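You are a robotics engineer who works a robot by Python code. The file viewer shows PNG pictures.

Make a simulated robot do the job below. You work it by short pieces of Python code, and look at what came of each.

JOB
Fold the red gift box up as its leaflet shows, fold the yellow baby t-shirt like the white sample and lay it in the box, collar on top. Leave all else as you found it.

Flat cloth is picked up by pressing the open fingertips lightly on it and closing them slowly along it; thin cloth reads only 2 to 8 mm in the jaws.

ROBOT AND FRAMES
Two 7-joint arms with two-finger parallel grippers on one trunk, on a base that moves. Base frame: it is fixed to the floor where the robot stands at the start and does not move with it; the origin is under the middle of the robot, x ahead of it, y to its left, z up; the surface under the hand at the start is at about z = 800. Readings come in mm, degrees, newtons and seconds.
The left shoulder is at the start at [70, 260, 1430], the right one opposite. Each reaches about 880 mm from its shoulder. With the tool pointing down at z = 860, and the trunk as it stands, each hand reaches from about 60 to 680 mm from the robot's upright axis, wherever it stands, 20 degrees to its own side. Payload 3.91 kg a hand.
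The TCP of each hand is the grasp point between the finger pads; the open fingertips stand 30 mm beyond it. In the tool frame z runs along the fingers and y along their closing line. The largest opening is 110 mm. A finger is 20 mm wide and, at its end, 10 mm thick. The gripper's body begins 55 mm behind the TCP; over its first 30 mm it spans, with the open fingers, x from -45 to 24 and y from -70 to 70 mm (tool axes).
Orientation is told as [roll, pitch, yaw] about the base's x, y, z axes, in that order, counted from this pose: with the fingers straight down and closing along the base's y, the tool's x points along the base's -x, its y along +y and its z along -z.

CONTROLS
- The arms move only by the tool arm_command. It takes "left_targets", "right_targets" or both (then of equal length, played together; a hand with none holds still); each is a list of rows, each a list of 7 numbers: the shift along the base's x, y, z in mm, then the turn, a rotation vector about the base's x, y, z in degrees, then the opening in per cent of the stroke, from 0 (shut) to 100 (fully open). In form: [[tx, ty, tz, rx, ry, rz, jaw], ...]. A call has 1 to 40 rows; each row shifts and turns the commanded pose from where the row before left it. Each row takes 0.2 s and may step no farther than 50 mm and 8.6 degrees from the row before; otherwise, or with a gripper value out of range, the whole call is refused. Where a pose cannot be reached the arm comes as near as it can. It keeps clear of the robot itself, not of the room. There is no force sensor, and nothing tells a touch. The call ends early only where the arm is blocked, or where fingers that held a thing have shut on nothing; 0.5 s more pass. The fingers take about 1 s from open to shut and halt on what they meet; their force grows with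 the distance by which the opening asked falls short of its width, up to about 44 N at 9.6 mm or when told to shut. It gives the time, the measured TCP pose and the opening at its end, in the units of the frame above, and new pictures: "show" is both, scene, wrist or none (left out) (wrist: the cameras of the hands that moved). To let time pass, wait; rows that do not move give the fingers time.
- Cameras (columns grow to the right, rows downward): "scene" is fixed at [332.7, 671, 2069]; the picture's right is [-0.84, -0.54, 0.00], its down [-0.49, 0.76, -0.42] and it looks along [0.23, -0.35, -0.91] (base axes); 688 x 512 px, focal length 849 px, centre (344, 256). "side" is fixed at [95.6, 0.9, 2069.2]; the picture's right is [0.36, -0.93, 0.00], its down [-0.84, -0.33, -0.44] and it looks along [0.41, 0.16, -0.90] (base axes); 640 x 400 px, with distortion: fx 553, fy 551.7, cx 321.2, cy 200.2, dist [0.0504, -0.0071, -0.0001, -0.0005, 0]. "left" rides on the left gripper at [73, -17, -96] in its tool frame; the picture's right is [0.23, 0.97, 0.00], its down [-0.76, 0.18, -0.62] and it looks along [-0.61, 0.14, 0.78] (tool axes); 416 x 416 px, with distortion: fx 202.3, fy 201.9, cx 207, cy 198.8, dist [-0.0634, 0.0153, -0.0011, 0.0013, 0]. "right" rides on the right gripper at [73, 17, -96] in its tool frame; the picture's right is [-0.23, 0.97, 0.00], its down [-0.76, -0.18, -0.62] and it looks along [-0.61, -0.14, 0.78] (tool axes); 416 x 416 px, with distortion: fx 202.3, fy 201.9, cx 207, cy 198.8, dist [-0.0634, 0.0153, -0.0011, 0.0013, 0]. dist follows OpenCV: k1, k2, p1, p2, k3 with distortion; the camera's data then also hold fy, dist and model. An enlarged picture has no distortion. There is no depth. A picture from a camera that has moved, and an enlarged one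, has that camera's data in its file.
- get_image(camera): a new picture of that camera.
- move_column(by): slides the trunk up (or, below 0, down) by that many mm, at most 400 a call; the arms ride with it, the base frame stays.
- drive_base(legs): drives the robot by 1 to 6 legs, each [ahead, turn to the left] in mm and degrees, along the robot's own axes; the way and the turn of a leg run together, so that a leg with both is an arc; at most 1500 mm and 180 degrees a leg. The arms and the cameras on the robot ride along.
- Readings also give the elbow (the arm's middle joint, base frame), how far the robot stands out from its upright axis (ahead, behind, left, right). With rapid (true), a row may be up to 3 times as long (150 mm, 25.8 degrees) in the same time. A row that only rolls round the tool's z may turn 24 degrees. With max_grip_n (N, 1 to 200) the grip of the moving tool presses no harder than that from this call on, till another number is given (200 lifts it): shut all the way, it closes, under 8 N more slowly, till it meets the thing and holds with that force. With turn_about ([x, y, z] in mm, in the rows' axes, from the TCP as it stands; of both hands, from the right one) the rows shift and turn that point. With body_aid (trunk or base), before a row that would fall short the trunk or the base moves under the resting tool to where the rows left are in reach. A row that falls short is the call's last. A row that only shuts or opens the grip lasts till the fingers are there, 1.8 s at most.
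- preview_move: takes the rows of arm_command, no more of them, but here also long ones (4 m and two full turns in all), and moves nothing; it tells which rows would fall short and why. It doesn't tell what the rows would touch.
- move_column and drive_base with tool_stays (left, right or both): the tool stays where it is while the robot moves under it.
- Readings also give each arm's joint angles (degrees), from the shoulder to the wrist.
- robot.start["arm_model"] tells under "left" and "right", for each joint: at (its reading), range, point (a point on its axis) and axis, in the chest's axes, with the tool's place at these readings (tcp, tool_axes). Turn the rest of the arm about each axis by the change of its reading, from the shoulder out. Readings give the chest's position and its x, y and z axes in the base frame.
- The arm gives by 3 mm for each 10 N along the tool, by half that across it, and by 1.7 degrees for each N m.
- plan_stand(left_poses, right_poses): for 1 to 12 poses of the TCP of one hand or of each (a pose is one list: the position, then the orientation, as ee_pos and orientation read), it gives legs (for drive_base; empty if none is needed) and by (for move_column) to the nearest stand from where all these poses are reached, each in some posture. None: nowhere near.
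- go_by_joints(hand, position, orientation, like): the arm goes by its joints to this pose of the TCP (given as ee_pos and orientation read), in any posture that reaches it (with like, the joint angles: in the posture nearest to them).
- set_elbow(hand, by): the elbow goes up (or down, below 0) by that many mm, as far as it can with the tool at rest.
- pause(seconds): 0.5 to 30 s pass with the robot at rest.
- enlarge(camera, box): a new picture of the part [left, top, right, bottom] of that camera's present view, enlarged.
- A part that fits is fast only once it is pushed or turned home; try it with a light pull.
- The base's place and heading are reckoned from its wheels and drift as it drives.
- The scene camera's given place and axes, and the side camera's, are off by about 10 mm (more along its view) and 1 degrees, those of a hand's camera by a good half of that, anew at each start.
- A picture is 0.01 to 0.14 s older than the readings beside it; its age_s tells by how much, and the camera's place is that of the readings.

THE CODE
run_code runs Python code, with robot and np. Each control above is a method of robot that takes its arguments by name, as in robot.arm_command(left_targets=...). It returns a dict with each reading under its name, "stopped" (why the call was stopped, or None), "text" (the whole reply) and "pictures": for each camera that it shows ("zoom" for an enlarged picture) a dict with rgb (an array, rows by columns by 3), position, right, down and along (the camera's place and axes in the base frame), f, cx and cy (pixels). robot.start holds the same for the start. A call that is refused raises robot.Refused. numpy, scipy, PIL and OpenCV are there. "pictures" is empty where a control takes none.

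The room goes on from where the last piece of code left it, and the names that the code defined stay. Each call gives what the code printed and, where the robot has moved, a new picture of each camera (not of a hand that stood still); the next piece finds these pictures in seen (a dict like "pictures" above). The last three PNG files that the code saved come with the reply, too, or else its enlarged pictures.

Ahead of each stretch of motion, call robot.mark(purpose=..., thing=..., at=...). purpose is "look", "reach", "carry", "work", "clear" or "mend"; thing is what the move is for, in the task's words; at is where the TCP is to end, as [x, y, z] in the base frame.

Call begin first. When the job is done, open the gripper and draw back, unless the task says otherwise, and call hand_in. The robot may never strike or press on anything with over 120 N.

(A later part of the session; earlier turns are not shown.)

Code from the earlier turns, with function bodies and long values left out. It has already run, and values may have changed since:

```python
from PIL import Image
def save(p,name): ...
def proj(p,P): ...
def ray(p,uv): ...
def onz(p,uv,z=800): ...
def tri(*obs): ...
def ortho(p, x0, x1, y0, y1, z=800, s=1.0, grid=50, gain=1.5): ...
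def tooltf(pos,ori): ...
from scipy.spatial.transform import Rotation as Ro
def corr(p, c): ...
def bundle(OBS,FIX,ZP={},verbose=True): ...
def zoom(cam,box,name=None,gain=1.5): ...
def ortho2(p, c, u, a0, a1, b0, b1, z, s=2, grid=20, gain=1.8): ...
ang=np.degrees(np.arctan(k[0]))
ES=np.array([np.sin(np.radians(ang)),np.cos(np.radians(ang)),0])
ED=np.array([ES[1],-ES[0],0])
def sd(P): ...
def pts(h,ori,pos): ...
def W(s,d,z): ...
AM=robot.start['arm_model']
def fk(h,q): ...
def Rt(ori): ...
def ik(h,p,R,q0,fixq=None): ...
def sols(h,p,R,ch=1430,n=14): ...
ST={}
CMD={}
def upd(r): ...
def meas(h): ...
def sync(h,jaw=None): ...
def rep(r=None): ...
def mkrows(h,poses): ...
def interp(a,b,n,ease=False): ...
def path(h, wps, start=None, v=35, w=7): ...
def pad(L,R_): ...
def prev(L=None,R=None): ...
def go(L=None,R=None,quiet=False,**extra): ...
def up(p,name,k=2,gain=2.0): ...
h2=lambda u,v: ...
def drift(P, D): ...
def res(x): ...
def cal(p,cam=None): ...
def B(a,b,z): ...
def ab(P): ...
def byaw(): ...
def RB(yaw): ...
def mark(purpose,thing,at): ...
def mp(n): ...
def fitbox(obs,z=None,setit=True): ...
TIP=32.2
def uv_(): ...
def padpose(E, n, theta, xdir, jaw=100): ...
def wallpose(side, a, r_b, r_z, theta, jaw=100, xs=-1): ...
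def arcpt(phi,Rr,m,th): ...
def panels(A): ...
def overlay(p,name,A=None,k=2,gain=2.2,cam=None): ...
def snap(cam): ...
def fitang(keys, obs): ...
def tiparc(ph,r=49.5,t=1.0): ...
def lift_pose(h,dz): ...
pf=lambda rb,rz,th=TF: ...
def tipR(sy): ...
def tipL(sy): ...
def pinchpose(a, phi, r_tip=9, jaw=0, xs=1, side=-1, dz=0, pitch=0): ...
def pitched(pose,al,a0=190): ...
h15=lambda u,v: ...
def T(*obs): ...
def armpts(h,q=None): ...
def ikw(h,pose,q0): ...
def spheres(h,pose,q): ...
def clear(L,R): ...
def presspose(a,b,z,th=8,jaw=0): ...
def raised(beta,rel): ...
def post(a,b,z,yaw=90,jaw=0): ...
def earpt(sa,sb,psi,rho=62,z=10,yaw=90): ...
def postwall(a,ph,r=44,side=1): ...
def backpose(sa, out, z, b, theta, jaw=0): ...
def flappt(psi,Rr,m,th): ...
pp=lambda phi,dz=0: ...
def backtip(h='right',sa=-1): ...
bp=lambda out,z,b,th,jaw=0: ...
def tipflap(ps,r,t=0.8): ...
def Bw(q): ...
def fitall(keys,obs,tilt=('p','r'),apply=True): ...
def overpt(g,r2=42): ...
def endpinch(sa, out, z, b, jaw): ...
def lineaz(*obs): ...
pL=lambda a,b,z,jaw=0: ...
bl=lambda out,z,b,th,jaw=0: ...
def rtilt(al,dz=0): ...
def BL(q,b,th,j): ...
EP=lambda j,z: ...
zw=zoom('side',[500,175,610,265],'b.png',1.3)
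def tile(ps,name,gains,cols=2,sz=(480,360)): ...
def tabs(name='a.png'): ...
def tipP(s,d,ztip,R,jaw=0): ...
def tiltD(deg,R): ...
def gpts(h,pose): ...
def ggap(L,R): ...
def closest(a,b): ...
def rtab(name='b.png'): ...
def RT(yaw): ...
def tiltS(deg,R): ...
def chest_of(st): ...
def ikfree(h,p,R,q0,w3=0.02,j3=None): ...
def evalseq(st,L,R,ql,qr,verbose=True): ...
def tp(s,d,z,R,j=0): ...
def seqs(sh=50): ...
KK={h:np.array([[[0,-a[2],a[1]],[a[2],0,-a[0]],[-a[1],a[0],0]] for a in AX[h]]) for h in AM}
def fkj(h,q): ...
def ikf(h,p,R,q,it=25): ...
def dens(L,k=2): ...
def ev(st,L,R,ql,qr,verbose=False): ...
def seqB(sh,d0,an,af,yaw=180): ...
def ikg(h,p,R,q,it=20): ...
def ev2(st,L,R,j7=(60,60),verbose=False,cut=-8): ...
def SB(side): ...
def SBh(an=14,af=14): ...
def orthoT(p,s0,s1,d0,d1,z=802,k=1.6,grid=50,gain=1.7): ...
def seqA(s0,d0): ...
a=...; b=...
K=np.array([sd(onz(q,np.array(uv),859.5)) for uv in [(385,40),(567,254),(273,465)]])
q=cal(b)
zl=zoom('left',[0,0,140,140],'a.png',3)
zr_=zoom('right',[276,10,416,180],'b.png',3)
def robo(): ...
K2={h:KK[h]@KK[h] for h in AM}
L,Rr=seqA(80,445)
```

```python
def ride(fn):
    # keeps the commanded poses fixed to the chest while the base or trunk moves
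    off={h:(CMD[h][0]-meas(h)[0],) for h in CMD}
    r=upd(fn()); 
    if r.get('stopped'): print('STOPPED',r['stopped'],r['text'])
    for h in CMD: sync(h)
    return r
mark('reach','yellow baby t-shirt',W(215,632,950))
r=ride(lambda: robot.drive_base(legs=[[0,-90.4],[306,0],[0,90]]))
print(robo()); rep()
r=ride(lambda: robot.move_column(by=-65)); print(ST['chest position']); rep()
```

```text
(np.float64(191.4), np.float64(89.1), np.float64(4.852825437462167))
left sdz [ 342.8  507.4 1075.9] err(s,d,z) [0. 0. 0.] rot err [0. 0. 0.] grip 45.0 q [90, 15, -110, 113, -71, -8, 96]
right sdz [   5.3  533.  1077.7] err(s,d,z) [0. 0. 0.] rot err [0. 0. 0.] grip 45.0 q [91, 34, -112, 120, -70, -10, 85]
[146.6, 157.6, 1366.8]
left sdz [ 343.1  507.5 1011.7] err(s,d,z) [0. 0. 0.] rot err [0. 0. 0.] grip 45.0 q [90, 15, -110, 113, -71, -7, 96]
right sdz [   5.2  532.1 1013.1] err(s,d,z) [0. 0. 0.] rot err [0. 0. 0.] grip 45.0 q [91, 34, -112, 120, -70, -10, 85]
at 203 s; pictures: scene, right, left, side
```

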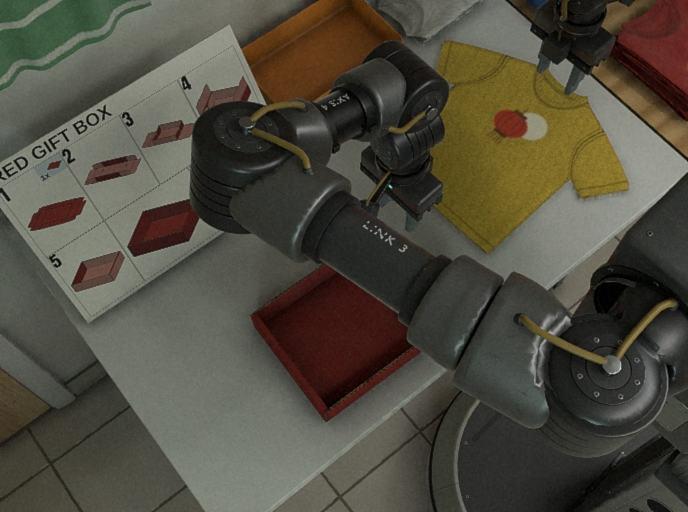

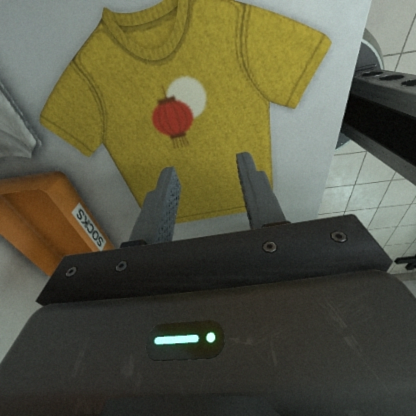

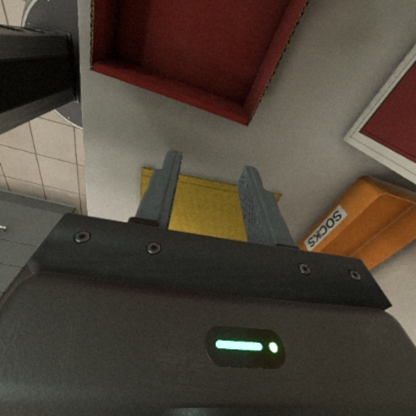

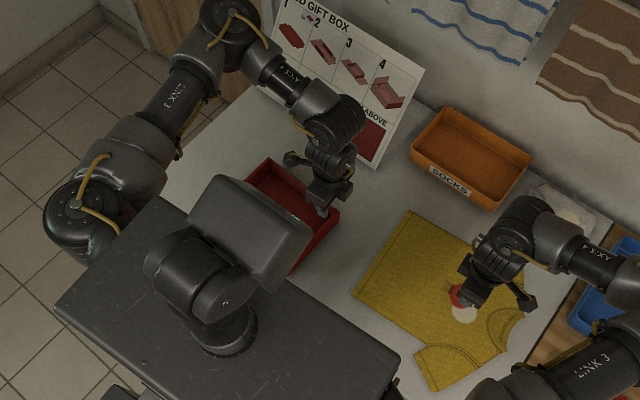

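```python
pr=zoom('right',[30,0,350,230]); pl=zoom('left',[60,0,320,260]); ps=zoom('side',[345,205,545,400]); pc=zoom('scene',[400,30,640,265])
ims=[orthoT(p,-180,280,330,830,k=1.3) for p in (pr,ps,pl,pc)]
Image.fromarray(np.vstack([np.hstack(ims[:2]),np.hstack(ims[2:])])).save('a.png')
```

```text
at 203 s; pictures: a.png
```

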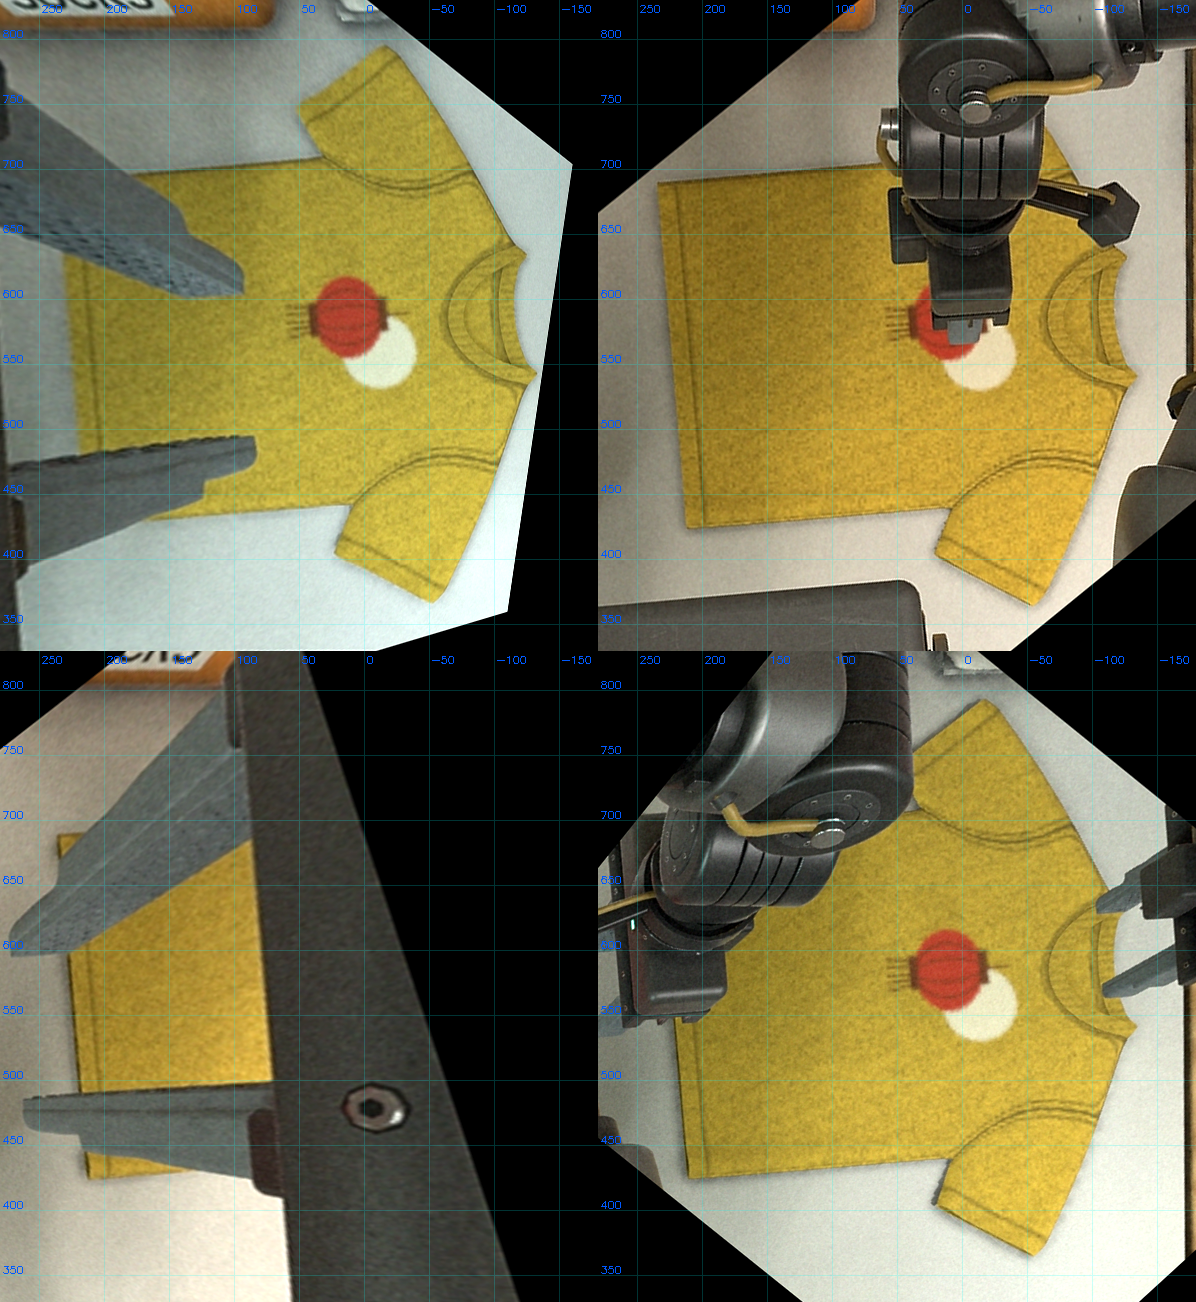

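```python
def SHF(o,psi):
    a_=np.radians(psi); return dict(o=W(o[0],o[1],0),u=ES*np.cos(a_)-ED*np.sin(a_),v=ES*np.sin(a_)+ED*np.cos(a_),psi=psi)
def SP(F,u,v,z): return F['o']+F['u']*u+F['v']*v+np.array([0,0,z])
def SR(F,yaw,tv=0,tu=0):
    # tv + : fingers point to +v ; tu + : fingers point to +u
    return Ro.from_rotvec(F['v']*np.radians(tu)).as_matrix()@Ro.from_rotvec(F['u']*np.radians(-tv)).as_matrix()@RT(yaw+F['psi'])
def SW(F,u,v,z,R,j,n=None):
    w=(SP(F,u,v,z)-R[:,2]*TIP,R,j); return w if n is None else w+(n,)
def uvz(F,P): d_=np.array(P)-F['o']; return np.array([d_@F['u'],d_@F['v'],d_[2]]).round(1)
def tipof(h): p,R=meas(h); return p+R[:,2]*TIP
F0=SHF((46.5,571.8),4.8)
RL0,RR0=SR(F0,-90),SR(F0,90)
L=path('left',[SW(F0,175,55,880,RL0,41,6),SW(F0,163,74,825,RL0,41,2),SW(F0,163,74,806,RL0,41,2),SW(F0,163,74,800.0,RL0,41,2)])
Rr=path('right',[SW(F0,-128,60,880,RR0,41,6),SW(F0,-138,74,825,RR0,41,2),SW(F0,-138,74,806,RR0,41,2),SW(F0,-138,74,799.5,RR0,41,2)])
c1=clear(L,Rr)
F1=SHF((80,460),4.8)
def g1(F):
    L=[SW(F0,163,74,830,RL0,0,2),SW(F0,170,85,950,RL0,0,4),SW(F,163,235,1095,SR(F,-90,8),0,6),SW(F,163,215,1065,SR(F,-90,8),0,2),SW(F,163,80,935,SR(F,-90,14),0,7),SW(F,163,-58,810,SR(F,-90,18),0,7)]
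    R=[SW(F0,-138,74,830,RR0,0,2),SW(F0,-131,85,950,RR0,0,4),SW(F,-138,235,1095,SR(F,90,8),0,6),SW(F,-138,215,1065,SR(F,90,8),0,2),SW(F,-138,80,935,SR(F,90,14),0,7),SW(F,-138,-58,810,SR(F,90,18),0,7)]
    return L,R
a_,b_=g1(F1); L2=path('left',a_,start=L[-1]); R2=path('right',b_,start=Rr[-1])
print(len(L+L2)); prev(L+L2,Rr+R2)
```

```text
gap [220, 215, 209, 203, 197, 191, 190, 189, 189, 189, 188, 188] end q [  63  -22 -110   18  -63    1   44] [  70   31 -113   67  -53   -4   38]
40
preview: every row is in reach
at 203 s; pictures: scene, side
```

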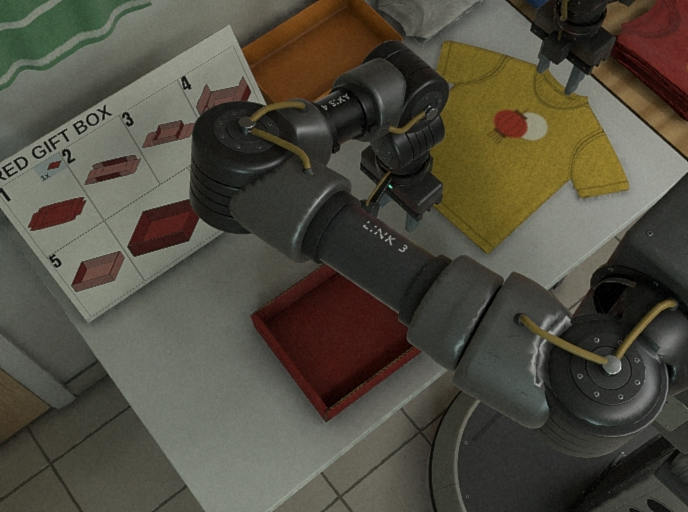

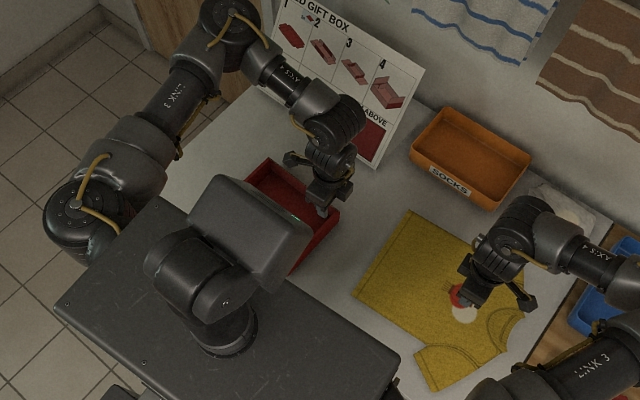

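```python
KL=[L[-1]]+[list(w[:3]) for w in a_[2:]]+[list(SW(F1,165,135,800,SR(F1,-90),0))]
KR=[Rr[-1]]+[list(w[:3]) for w in b_[2:]]+[list(SW(F1,-105,210,800,SR(F1,90),0))]
s_,d_,hd=robo()
for dh,z in [(0,1367),(0,1340),(0,1320),(-5,1367),(-8,1367)]:
    print(dh,z); ev2((s_,d_,hd+dh,z),KL,KR,verbose=True)
```

```text
0 1367
[  66  -21 -123   24  -59   10   54] 0.3 [  73   28 -121   66  -49    1   42] 0.1 -1
[ 107   -3 -119   76  -63   16   80] 0.0 [ 108   32 -119   92  -66    8   60] 0.0 18
[ 105   -2 -120   81  -61   12   84] 0.0 [ 106   33 -120   97  -64    4   63] 0.0 20
[  89   -4 -121  105  -65  -22  108] 0.0 [  87   42 -120  122  -59  -32   74] 0.0 19
[  64  -12 -129  104  -76  -48  125] 0.1 [  54   48 -120  123  -28  -64   45] 0.0 8
[  71   -5 -121   61  -56   -4   70] 0.0 [  72   17 -120   58  -52    3   46] 0.0 18
0 1340
[  71  -17 -120   37  -61    7   60] 0.1 [  76   30 -121   71  -51    0   44] 0.1 6
[ 111   -3 -119   76  -63   19   81] 0.0 [ 112   32 -119   92  -67   11   60] 0.0 17
[ 108   -2 -120   82  -62   14   85] 0.0 [ 109   33 -120   98  -65    6   63] 0.0 19
[  94   -4 -121  108  -64  -19  111] 0.0 [  91   42 -121  125  -61  -30   78] 0.0 19
[  69  -15 -130  109  -77  -45  133] 0.1 [  59   48 -120  128  -41  -65   59] 0.0 6
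[  75   -4 -121   67  -57   -3   74] 0.0 [  76   19 -120   63  -54    2   48] 0.0 19
0 1320
[  74  -15 -119   43  -61    6   64] 0.1 [  79   31 -120   75  -53    0   46] 0.1 8
[ 113   -3 -119   76  -64   21   81] 0.0 [ 114   31 -119   92  -69   12   60] 0.0 15
[ 111   -2 -119   82  -62   17   85] 0.0 [ 112   33 -120   98  -67    8   63] 0.0 17
[  97   -4 -121  110  -63  -16  113] 0.0 [  94   42 -121  127  -63  -27   80] 0.0 17
[  73  -17 -131  113  -78  -42  138] 0.1 [  62   46 -120  132  -53  -65   72] 0.0 5
[  77   -3 -120   70  -59   -3   76] 0.0 [  78   21 -120   67  -55    2   50] 0.0 19
-5 1367
[  69  -10 -120   43  -57    4   64] 0.1 [  73   20 -121   58  -51    4   39] 0.0 13
[ 108    4 -119   83  -63   13   85] 0.0 [ 107   24 -119   86  -64   11   57] 0.0 20
[ 106    4 -120   88  -62    9   88] 0.0 [ 105   26 -120   91  -62    6   60] 0.0 22
[  89    1 -121  110  -67  -24  113] 0.0 [  88   35 -121  117  -58  -29   72] 0.0 17
[  65  -11 -132  107  -76  -48  134] 0.1 [  58   43 -120  121  -35  -61   50] 0.0 7
[  72    1 -121   69  -55   -6   75] 0.0 [  71    9 -120   47  -54    7   41] 0.0 22
-8 1367
[  70   -4 -120   50  -56    2   68] 0.0 [  72   15 -120   53  -52    6   36] 0.0 18
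[ 109    8 -119   87  -64   12   87] 0.0 [ 107   19 -119   81  -64   13   55] 0.0 20
[ 106    9 -120   92  -62    7   91] 0.0 [ 104   21 -120   87  -62    8   58] 0.0 22
[  88    4 -121  112  -68  -26  116] 0.0 [  88   31 -121  115  -57  -27   71] 0.0 16
[  65  -10 -133  109  -77  -48  138] 0.1 [  60   40 -121  119  -38  -59   51] 0.0 6
[  72    5 -121   73  -54   -8   78] 0.0 [  70    3 -120   39  -55   10   37] 0.0 14
at 203 s; pictures: none, as the robot has not moved
```

```python
mark('reach','yellow baby t-shirt',SP(F0,163,74,832))
r=ride(lambda: robot.drive_base(legs=[[0,-5.5]])); print(robo())
L=path('left',[SW(F0,175,55,880,RL0,41,6),SW(F0,163,74,825,RL0,41,2),SW(F0,163,74,806,RL0,41,2),SW(F0,163,74,800.0,RL0,41,2)])
Rr=path('right',[SW(F0,-128,60,880,RR0,41,6),SW(F0,-138,74,825,RR0,41,2),SW(F0,-138,74,806,RR0,41,2),SW(F0,-138,74,799.5,RR0,41,2)])
c1=clear(L,Rr)
if prev(L,Rr):
    go(L,Rr)
    a=zoom('left',[110,80,310,280],'a.png',2); b=zoom('right',[110,80,310,280],'b.png',1.5)
```

```text
(np.float64(194.9), np.float64(90.9), np.float64(-0.7471745625378325))
gap [220, 215, 209, 202, 197, 191, 190, 189, 189, 188, 188, 188] end q [  67   -8 -110   43  -62   -4   59] [  70   22 -113   58  -55   -1   34]
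preview: every row is in reach
left sdz [214.6 631.5 832.9] err(s,d,z) [-0.5 -0.4  0.7] rot err [-0.2 -0.1 -0. ] grip 45.0 q [70, -8, -120, 47, -57, 2, 67]
right sdz [-85.4 656.8 832.5] err(s,d,z) [-0.6 -0.3  0.8] rot err [ 0.1 -0.2  0.2] grip 45.0 q [73, 21, -120, 60, -51, 2, 38]
at 207 s; pictures: scene, right, left, side, a.png, b.png
```

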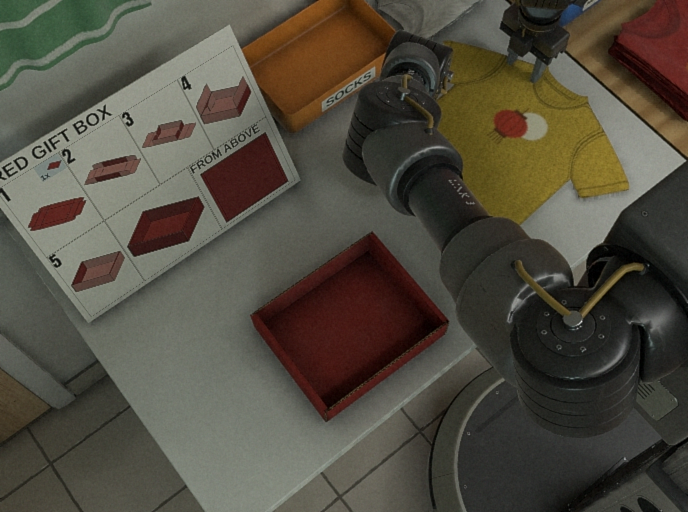

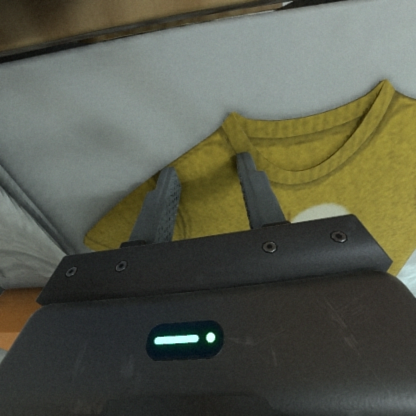

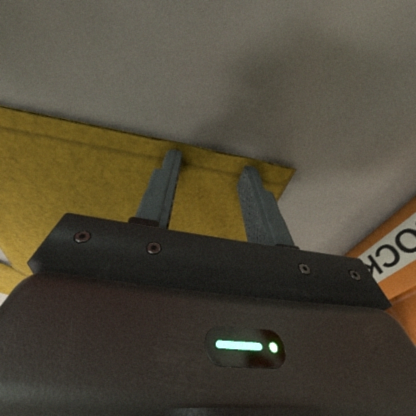

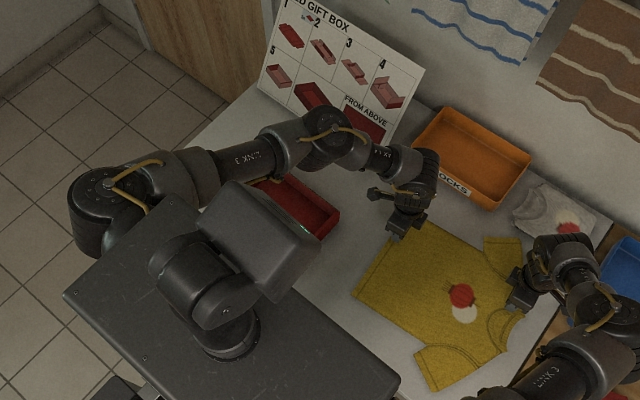

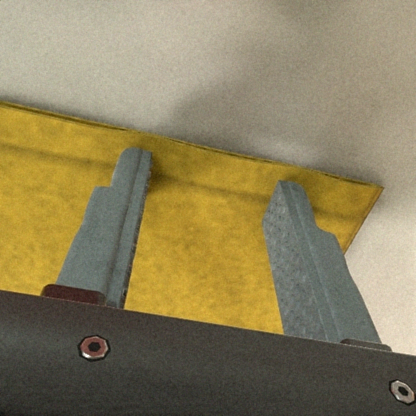

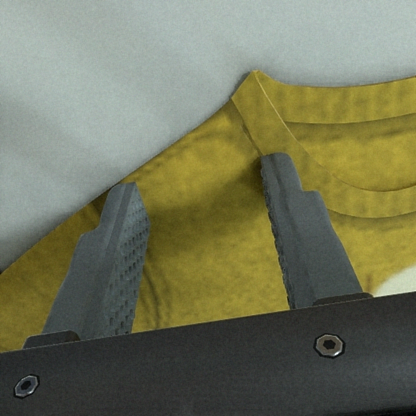

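```python
def closing(h,dz,j0,step=4.2):
    p,R,_=CMD[h]; js=list(np.arange(j0-step,9,-step))+[0,0]
    out=[[p+[0,0,dz],R,j0]]
    for i,j in enumerate(js): out.append([p+[0,0,dz+0.03*((i%2)*2-1)],R,j])
    return out
mark('work','yellow baby t-shirt: pinch the fold line',CMD['left'][0])
go(closing('left',-1.0,41),closing('right',-1.2,41),max_grip_n=60)
a=zoom('left',[110,80,310,280],'a.png',2); b=zoom('right',[110,80,310,280],'b.png',1.5); c=zoom('side',[345,205,545,400],'c.png',1.6)
```

```text
left sdz [213.9 631.  833. ] err(s,d,z) [-1.2 -0.9  1.8] rot err [ 0.2 -0.  -0. ] grip 4.8 q [70, -9, -122, 46, -56, 4, 68]
right sdz [-84.3 657.3 832.4] err(s,d,z) [0.5 0.2 1.9] rot err [0.  0.1 0.1] grip 5.1 q [73, 21, -120, 59, -51, 3, 38]
at 222 s; pictures: scene, right, left, side, a.png, b.png, c.png
```

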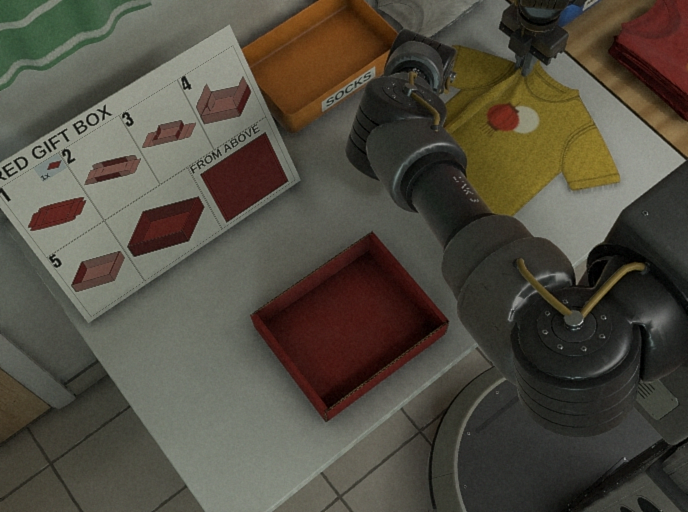

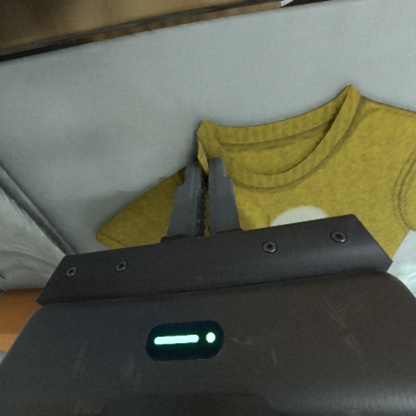

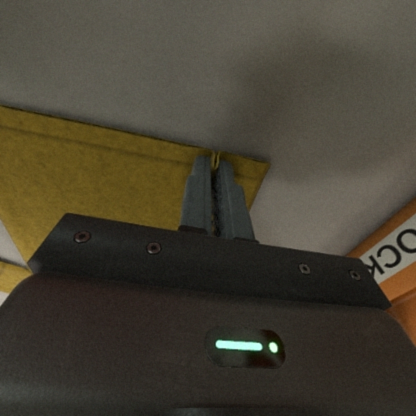

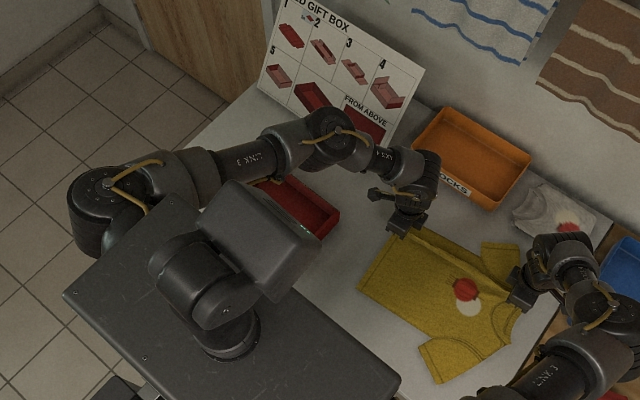

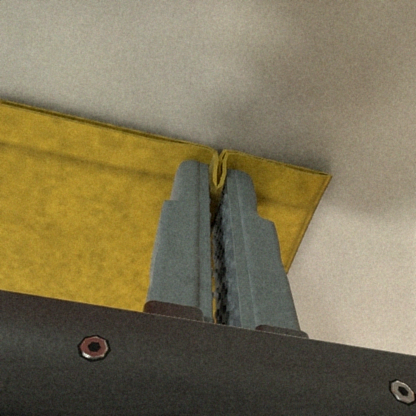

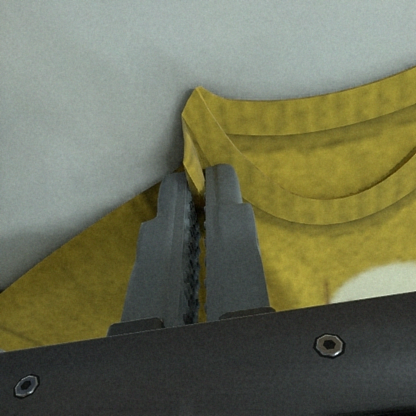

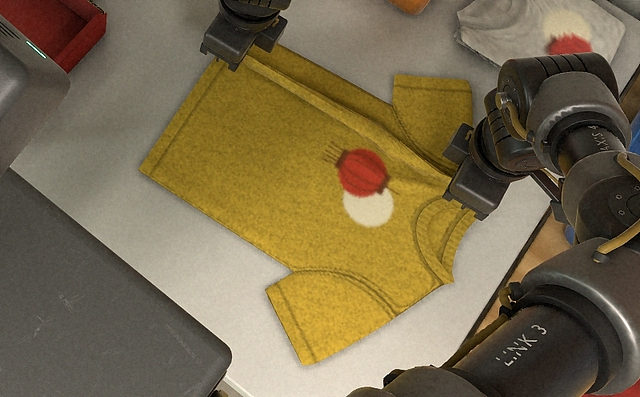

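```python
a_,b_=g1(F1)
L=path('left',a_[:3]); Rr=path('right',b_[:3])
c1=clear(L,Rr)
if prev(L,Rr):
    mark('work','yellow baby t-shirt: turn over and fold the first side',L[-1][0])
    go(L,Rr)
    c=zoom('side',[345,130,600,380],'c.png',1.6); a=zoom('scene',[360,0,660,260],'a.png',1.8)
```

```text
gap [180, 181, 181, 180, 179, 178, 178, 178, 178, 177, 177, 176] end q [ 110    3 -122   86  -60   14   88] [ 108   24 -119   87  -64   11   57]
preview: every row is in reach
left sdz [ 261.4  676.  1127.3] err(s,d,z) [-0.3 -0.   0.4] rot err [0.2 0.3 0.1] grip 4.8 q [106, 6, -114, 84, -69, 10, 84]
right sdz [ -38.3  700.5 1127. ] err(s,d,z) [-0.1 -0.7  0.1] rot err [ 0.1 -0.  -0. ] grip 4.8 q [105, 25, -114, 86, -69, 8, 56]
at 226 s; pictures: scene, right, left, side, c.png, a.png
```

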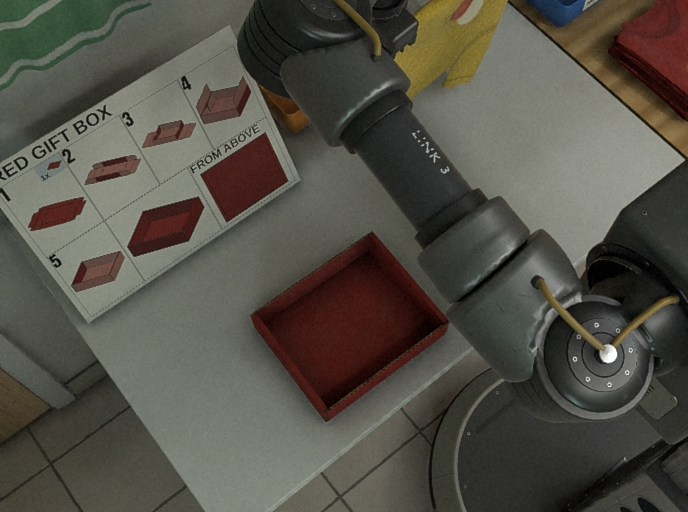

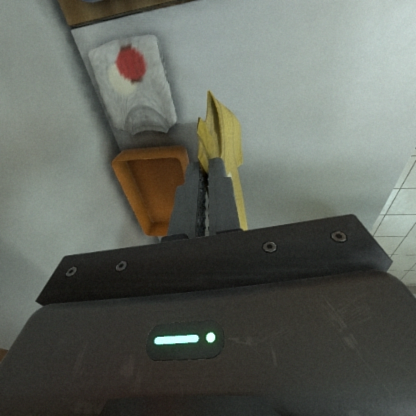

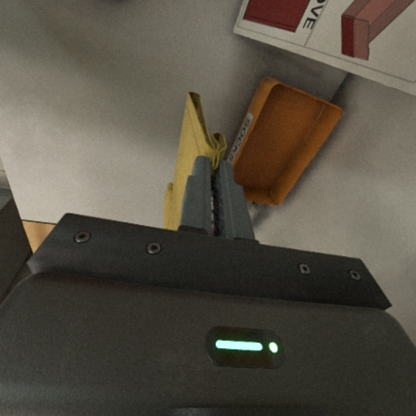

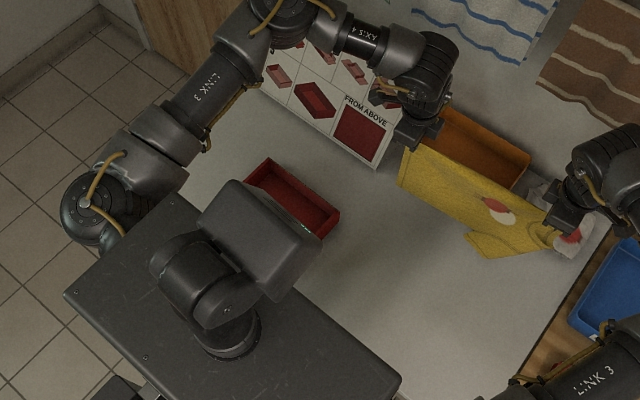

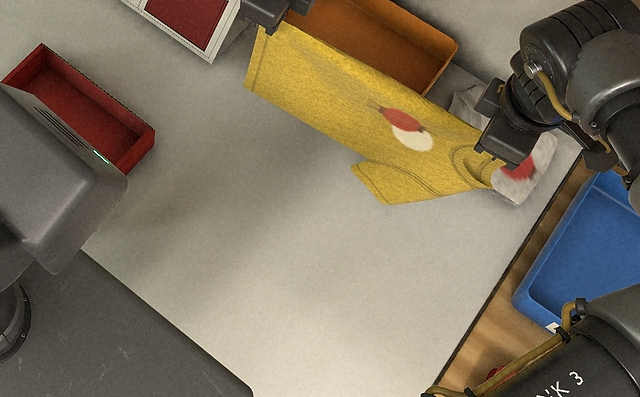

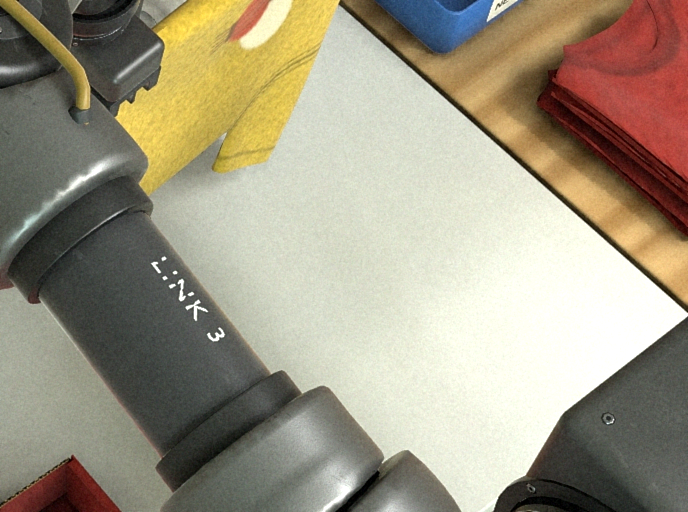

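```python
for uc,ua in [((388,204),(267,161)),((351,168),(213,170))]:
    P,e=tri((cal(c),np.array(uc)),(cal(a),np.array(ua))); print(uvz(F1,P),e)
print(uvz(F1,tipof('left')),uvz(F1,tipof('right')))
pl=zoom('left',[140,70,270,240],'a.png',2); pr=zoom('right',[150,70,280,240],'b.png',1.6)
```

```text
[-84.5 222.5 819.7] [array([-1.1,  1.4]), array([-1.6, -2.5])]
[-12.6 223.3 868.7] [array([ 0.6, -0.9]), array([1. , 1.5])]
[ 162.7  234.8 1095.4] [-138.   234.3 1095.1]
at 226 s; pictures: a.png, b.png
```

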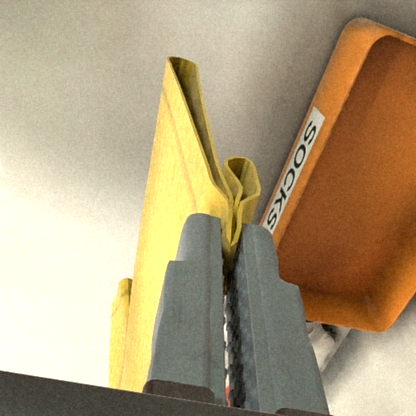

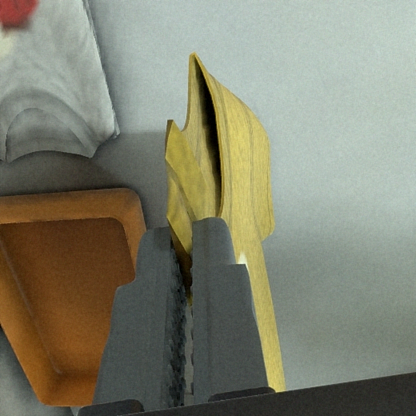

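```python
pts_=[(218,1078,8,2),(150,1028,10,3),(75,955,14,4),(0,876,19,4),(-50,828,22,3),(-66,813,22,2)]
L=path('left',[SW(F1,163,v,z,SR(F1,-90,t),0,n) for v,z,t,n in pts_]); Rr=path('right',[SW(F1,-138,v,z,SR(F1,90,t),0,n) for v,z,t,n in pts_])
c1=clear(L,Rr)
if prev(L,Rr):
    mark('work','yellow baby t-shirt: lay face down with the first side folded',L[-1][0])
    go(L,Rr)
    c=zoom('side',[330,180,560,400],'c.png',1.6); a=zoom('scene',[400,30,688,290],'a.png',1.8)
```

```text
gap [179, 180, 184, 186, 187, 187, 185, 183, 180, 176, 171, 167, 161, 156, 151, 147, 145, 144] end q [  63  -17 -136  108  -84  -50  148] [  47   49 -114  124  -15  -67   25]
preview: every row is in reach
left sdz [235.8 367.5 843.9] err(s,d,z) [-0.1 -1.   1. ] rot err [ 0.   0.2 -0. ] grip 4.8 q [65, -20, -139, 109, -81, -48, 150]
right sdz [-64.2 392.1 843.4] err(s,d,z) [-0.2 -1.6  0.5] rot err [ 0.2 -0.  -0.1] grip 4.8 q [54, 47, -125, 124, -12, -67, 29]
at 231 s; pictures: scene, right, left, side, c.png, a.png
```

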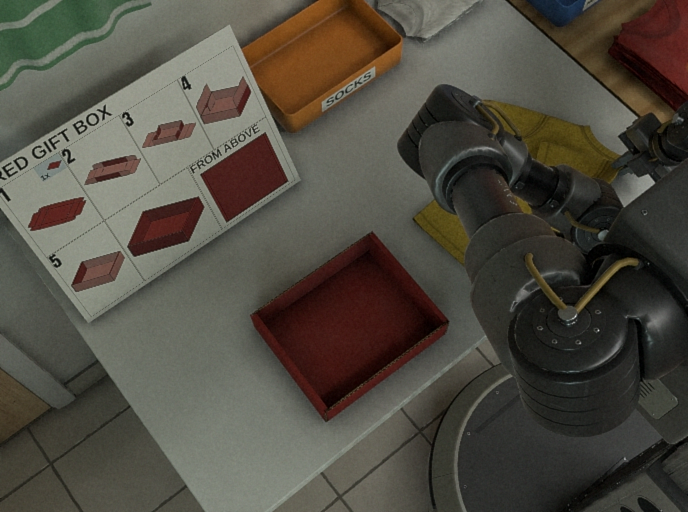

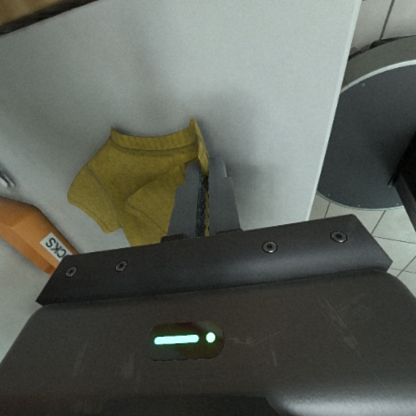

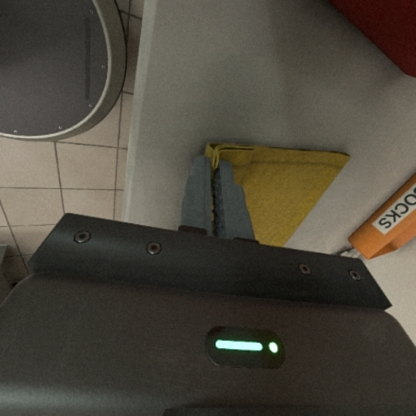

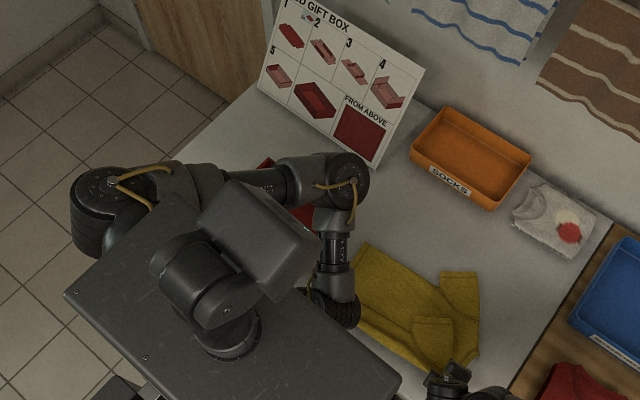

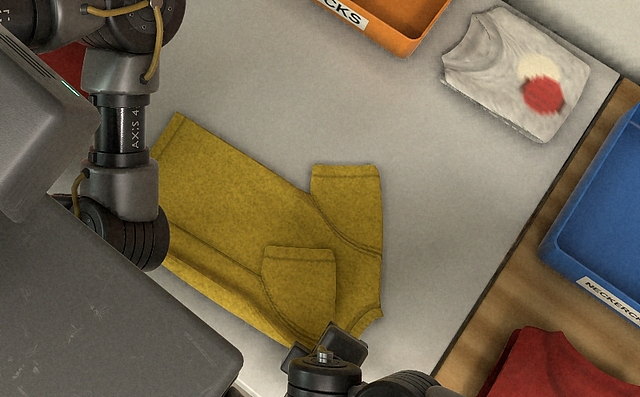

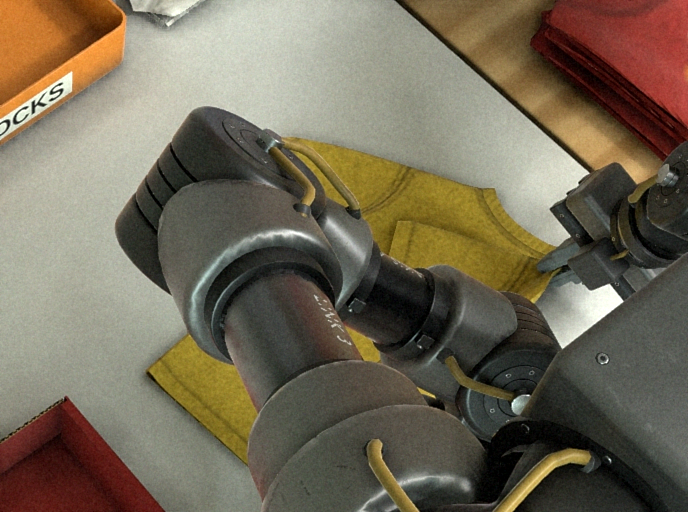

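```python
q=cal(c); print([uvz(F1,onz(q,np.array(uv),802)) for uv in [(179,112),(311,165),(376,165),(382,316),(310,196)]])
L=path('left',[SW(F1,163,-68,812,SR(F1,-90,22),28,1),SW(F1,163,-68,812.1,SR(F1,-90,22),30,1),SW(F1,163,-74,835,SR(F1,-90,18),34,2),SW(F1,168,-45,890,SR(F1,-90,8),38,2),SW(F1,185,90,935,SR(F1,-90,0),41,4)])
Rr=path('right',[SW(F1,-138,-68,812,SR(F1,90,22),28,1),SW(F1,-138,-68,812.1,SR(F1,90,22),30,1),SW(F1,-138,-74,835,SR(F1,90,18),34,2),SW(F1,-138,-40,890,SR(F1,90,8),38,2),SW(F1,-130,130,935,SR(F1,90,0),41,4)])
c1=clear(L,Rr)
if prev(L,Rr):
    mark('clear','yellow baby t-shirt',L[-1][0])
    go(L,Rr)
    c=zoom('side',[330,180,560,400],'c.png',1.6); pl=snap('left'); pr=snap('right')
    def orthoF(p,F,u0,u1,v0,v1,z=803,k=2,grid=25,gain=1.7): return ortho2(cal(p),F['o'],F['u'],u0,u1,v0,v1,z,k,grid,gain)
    Image.fromarray(orthoF(c,F1,-220,220,-120,250)).save('a.png')
```

```text
[array([174.8, 106.7, 802. ]), array([ -7.9, 141.4, 802. ]), array([-78.1, 189.4, 802. ]), array([-174.3,   20.5,  802. ]), array([-27.4, 103.9, 802. ])]
gap [143, 143, 146, 148, 161, 172, 184, 193, 199, 202] end q [ 101   -1 -139  105  -40   -1  106] [  92   26 -125   97  -56   -1   64]
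preview: every row is in reach
left sdz [271.5 534.  967.8] err(s,d,z) [-0.4 -0.2  0.6] rot err [-0.  -0.1 -0.1] grip 45.6 q [88, 8, -118, 103, -63, -8, 99]
right sdz [-38.5 599.8 968.3] err(s,d,z) [ 0.2 -0.6  1.1] rot err [0.1 0.1 0.1] grip 45.6 q [85, 29, -110, 95, -68, -6, 60]
at 234 s; pictures: scene, right, left, side, c.png, a.png
```

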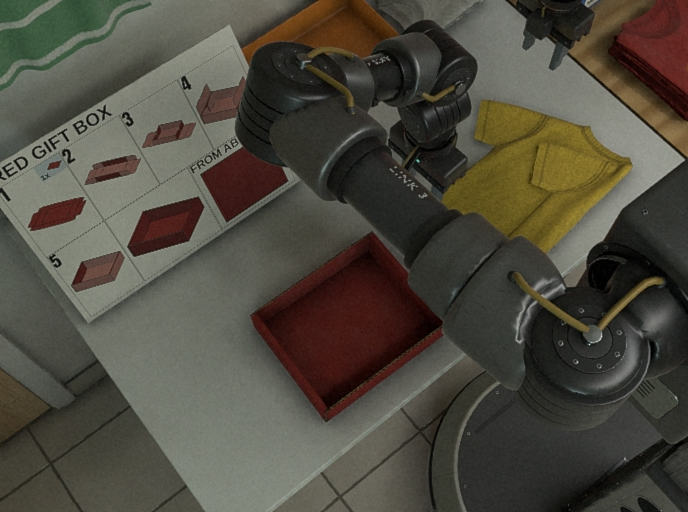

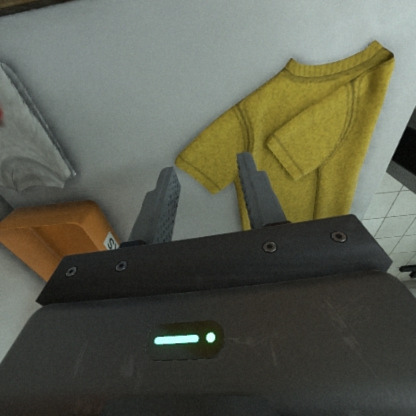

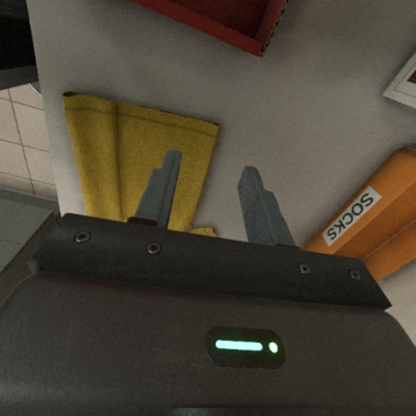

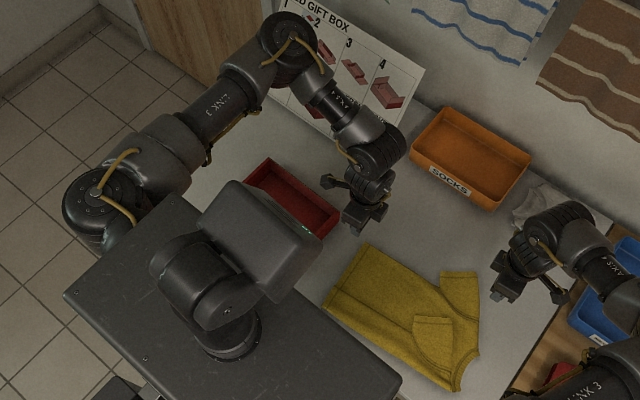

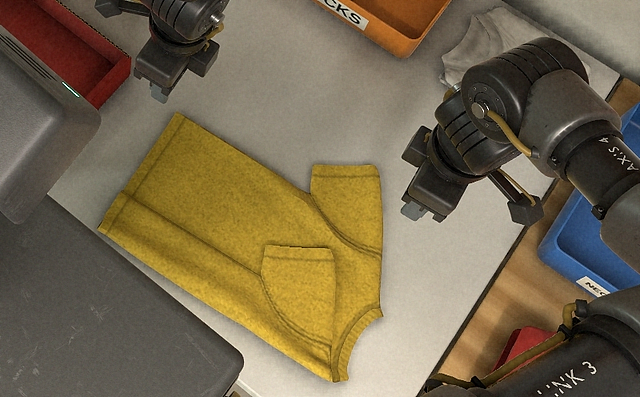

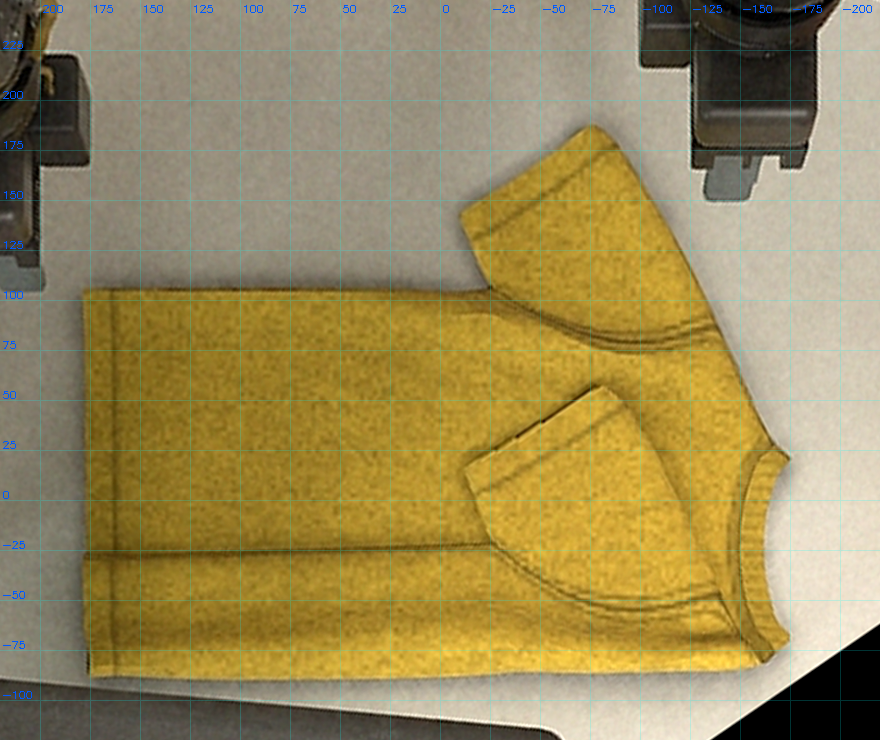

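```python
pr2=zoom('right',[0,50,130,210],'b.png',1.5)
Image.fromarray(np.hstack([orthoT(zw,-170,70,780,1000,z=z_,k=2.5,grid=20,gain=1.3) for z_ in (805,825)])).save('a.png')
up(zw,'c.png',1.5,1.3)
```

```text
at 234 s; pictures: b.png, a.png, c.png
```

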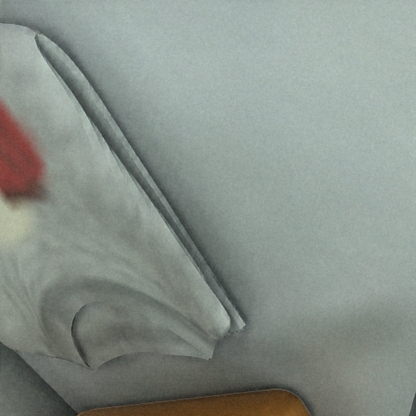

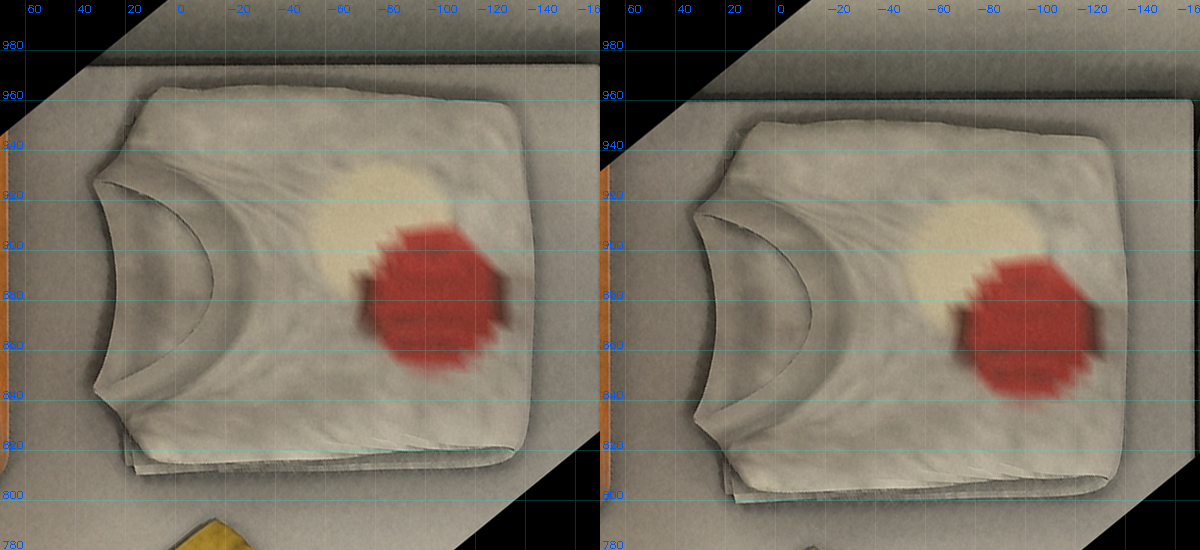

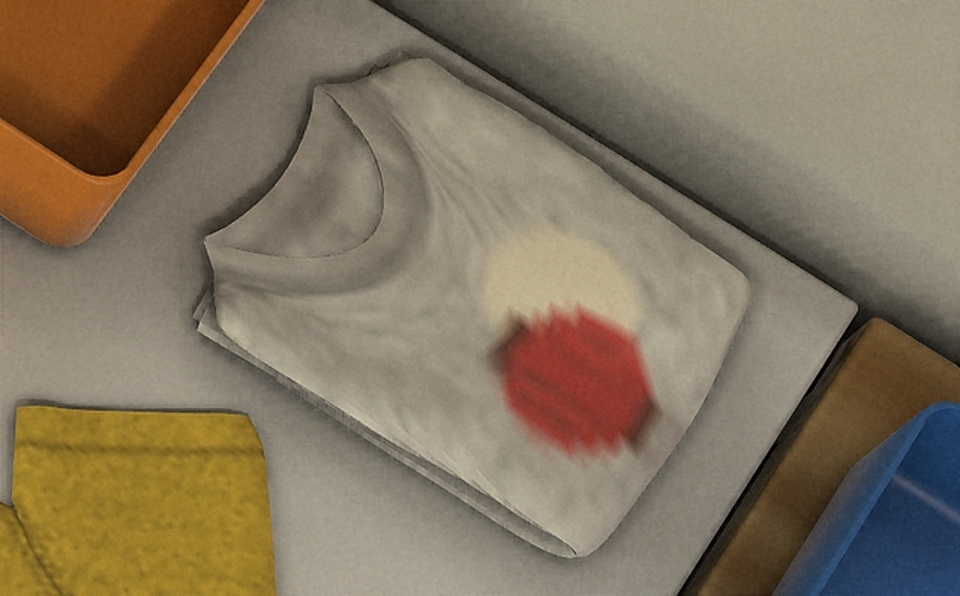

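```python
pl=zoom('left',[50,70,160,150],'a.png',2.2); pr=zoom('right',[270,20,410,160],'b.png',1.6); sc=zoom('scene',[520,100,650,260],'c.png',1.8)
Image.fromarray(np.hstack([orthoF(snap('left'),F1,60,220,-120,140,k=2.5),orthoF(snap('right'),F1,-220,0,-120,140,k=2.5)])).save('d.png')
up(pl,'a.png',2,2.2)
```

```text
at 234 s; pictures: c.png, d.png, a.png
```

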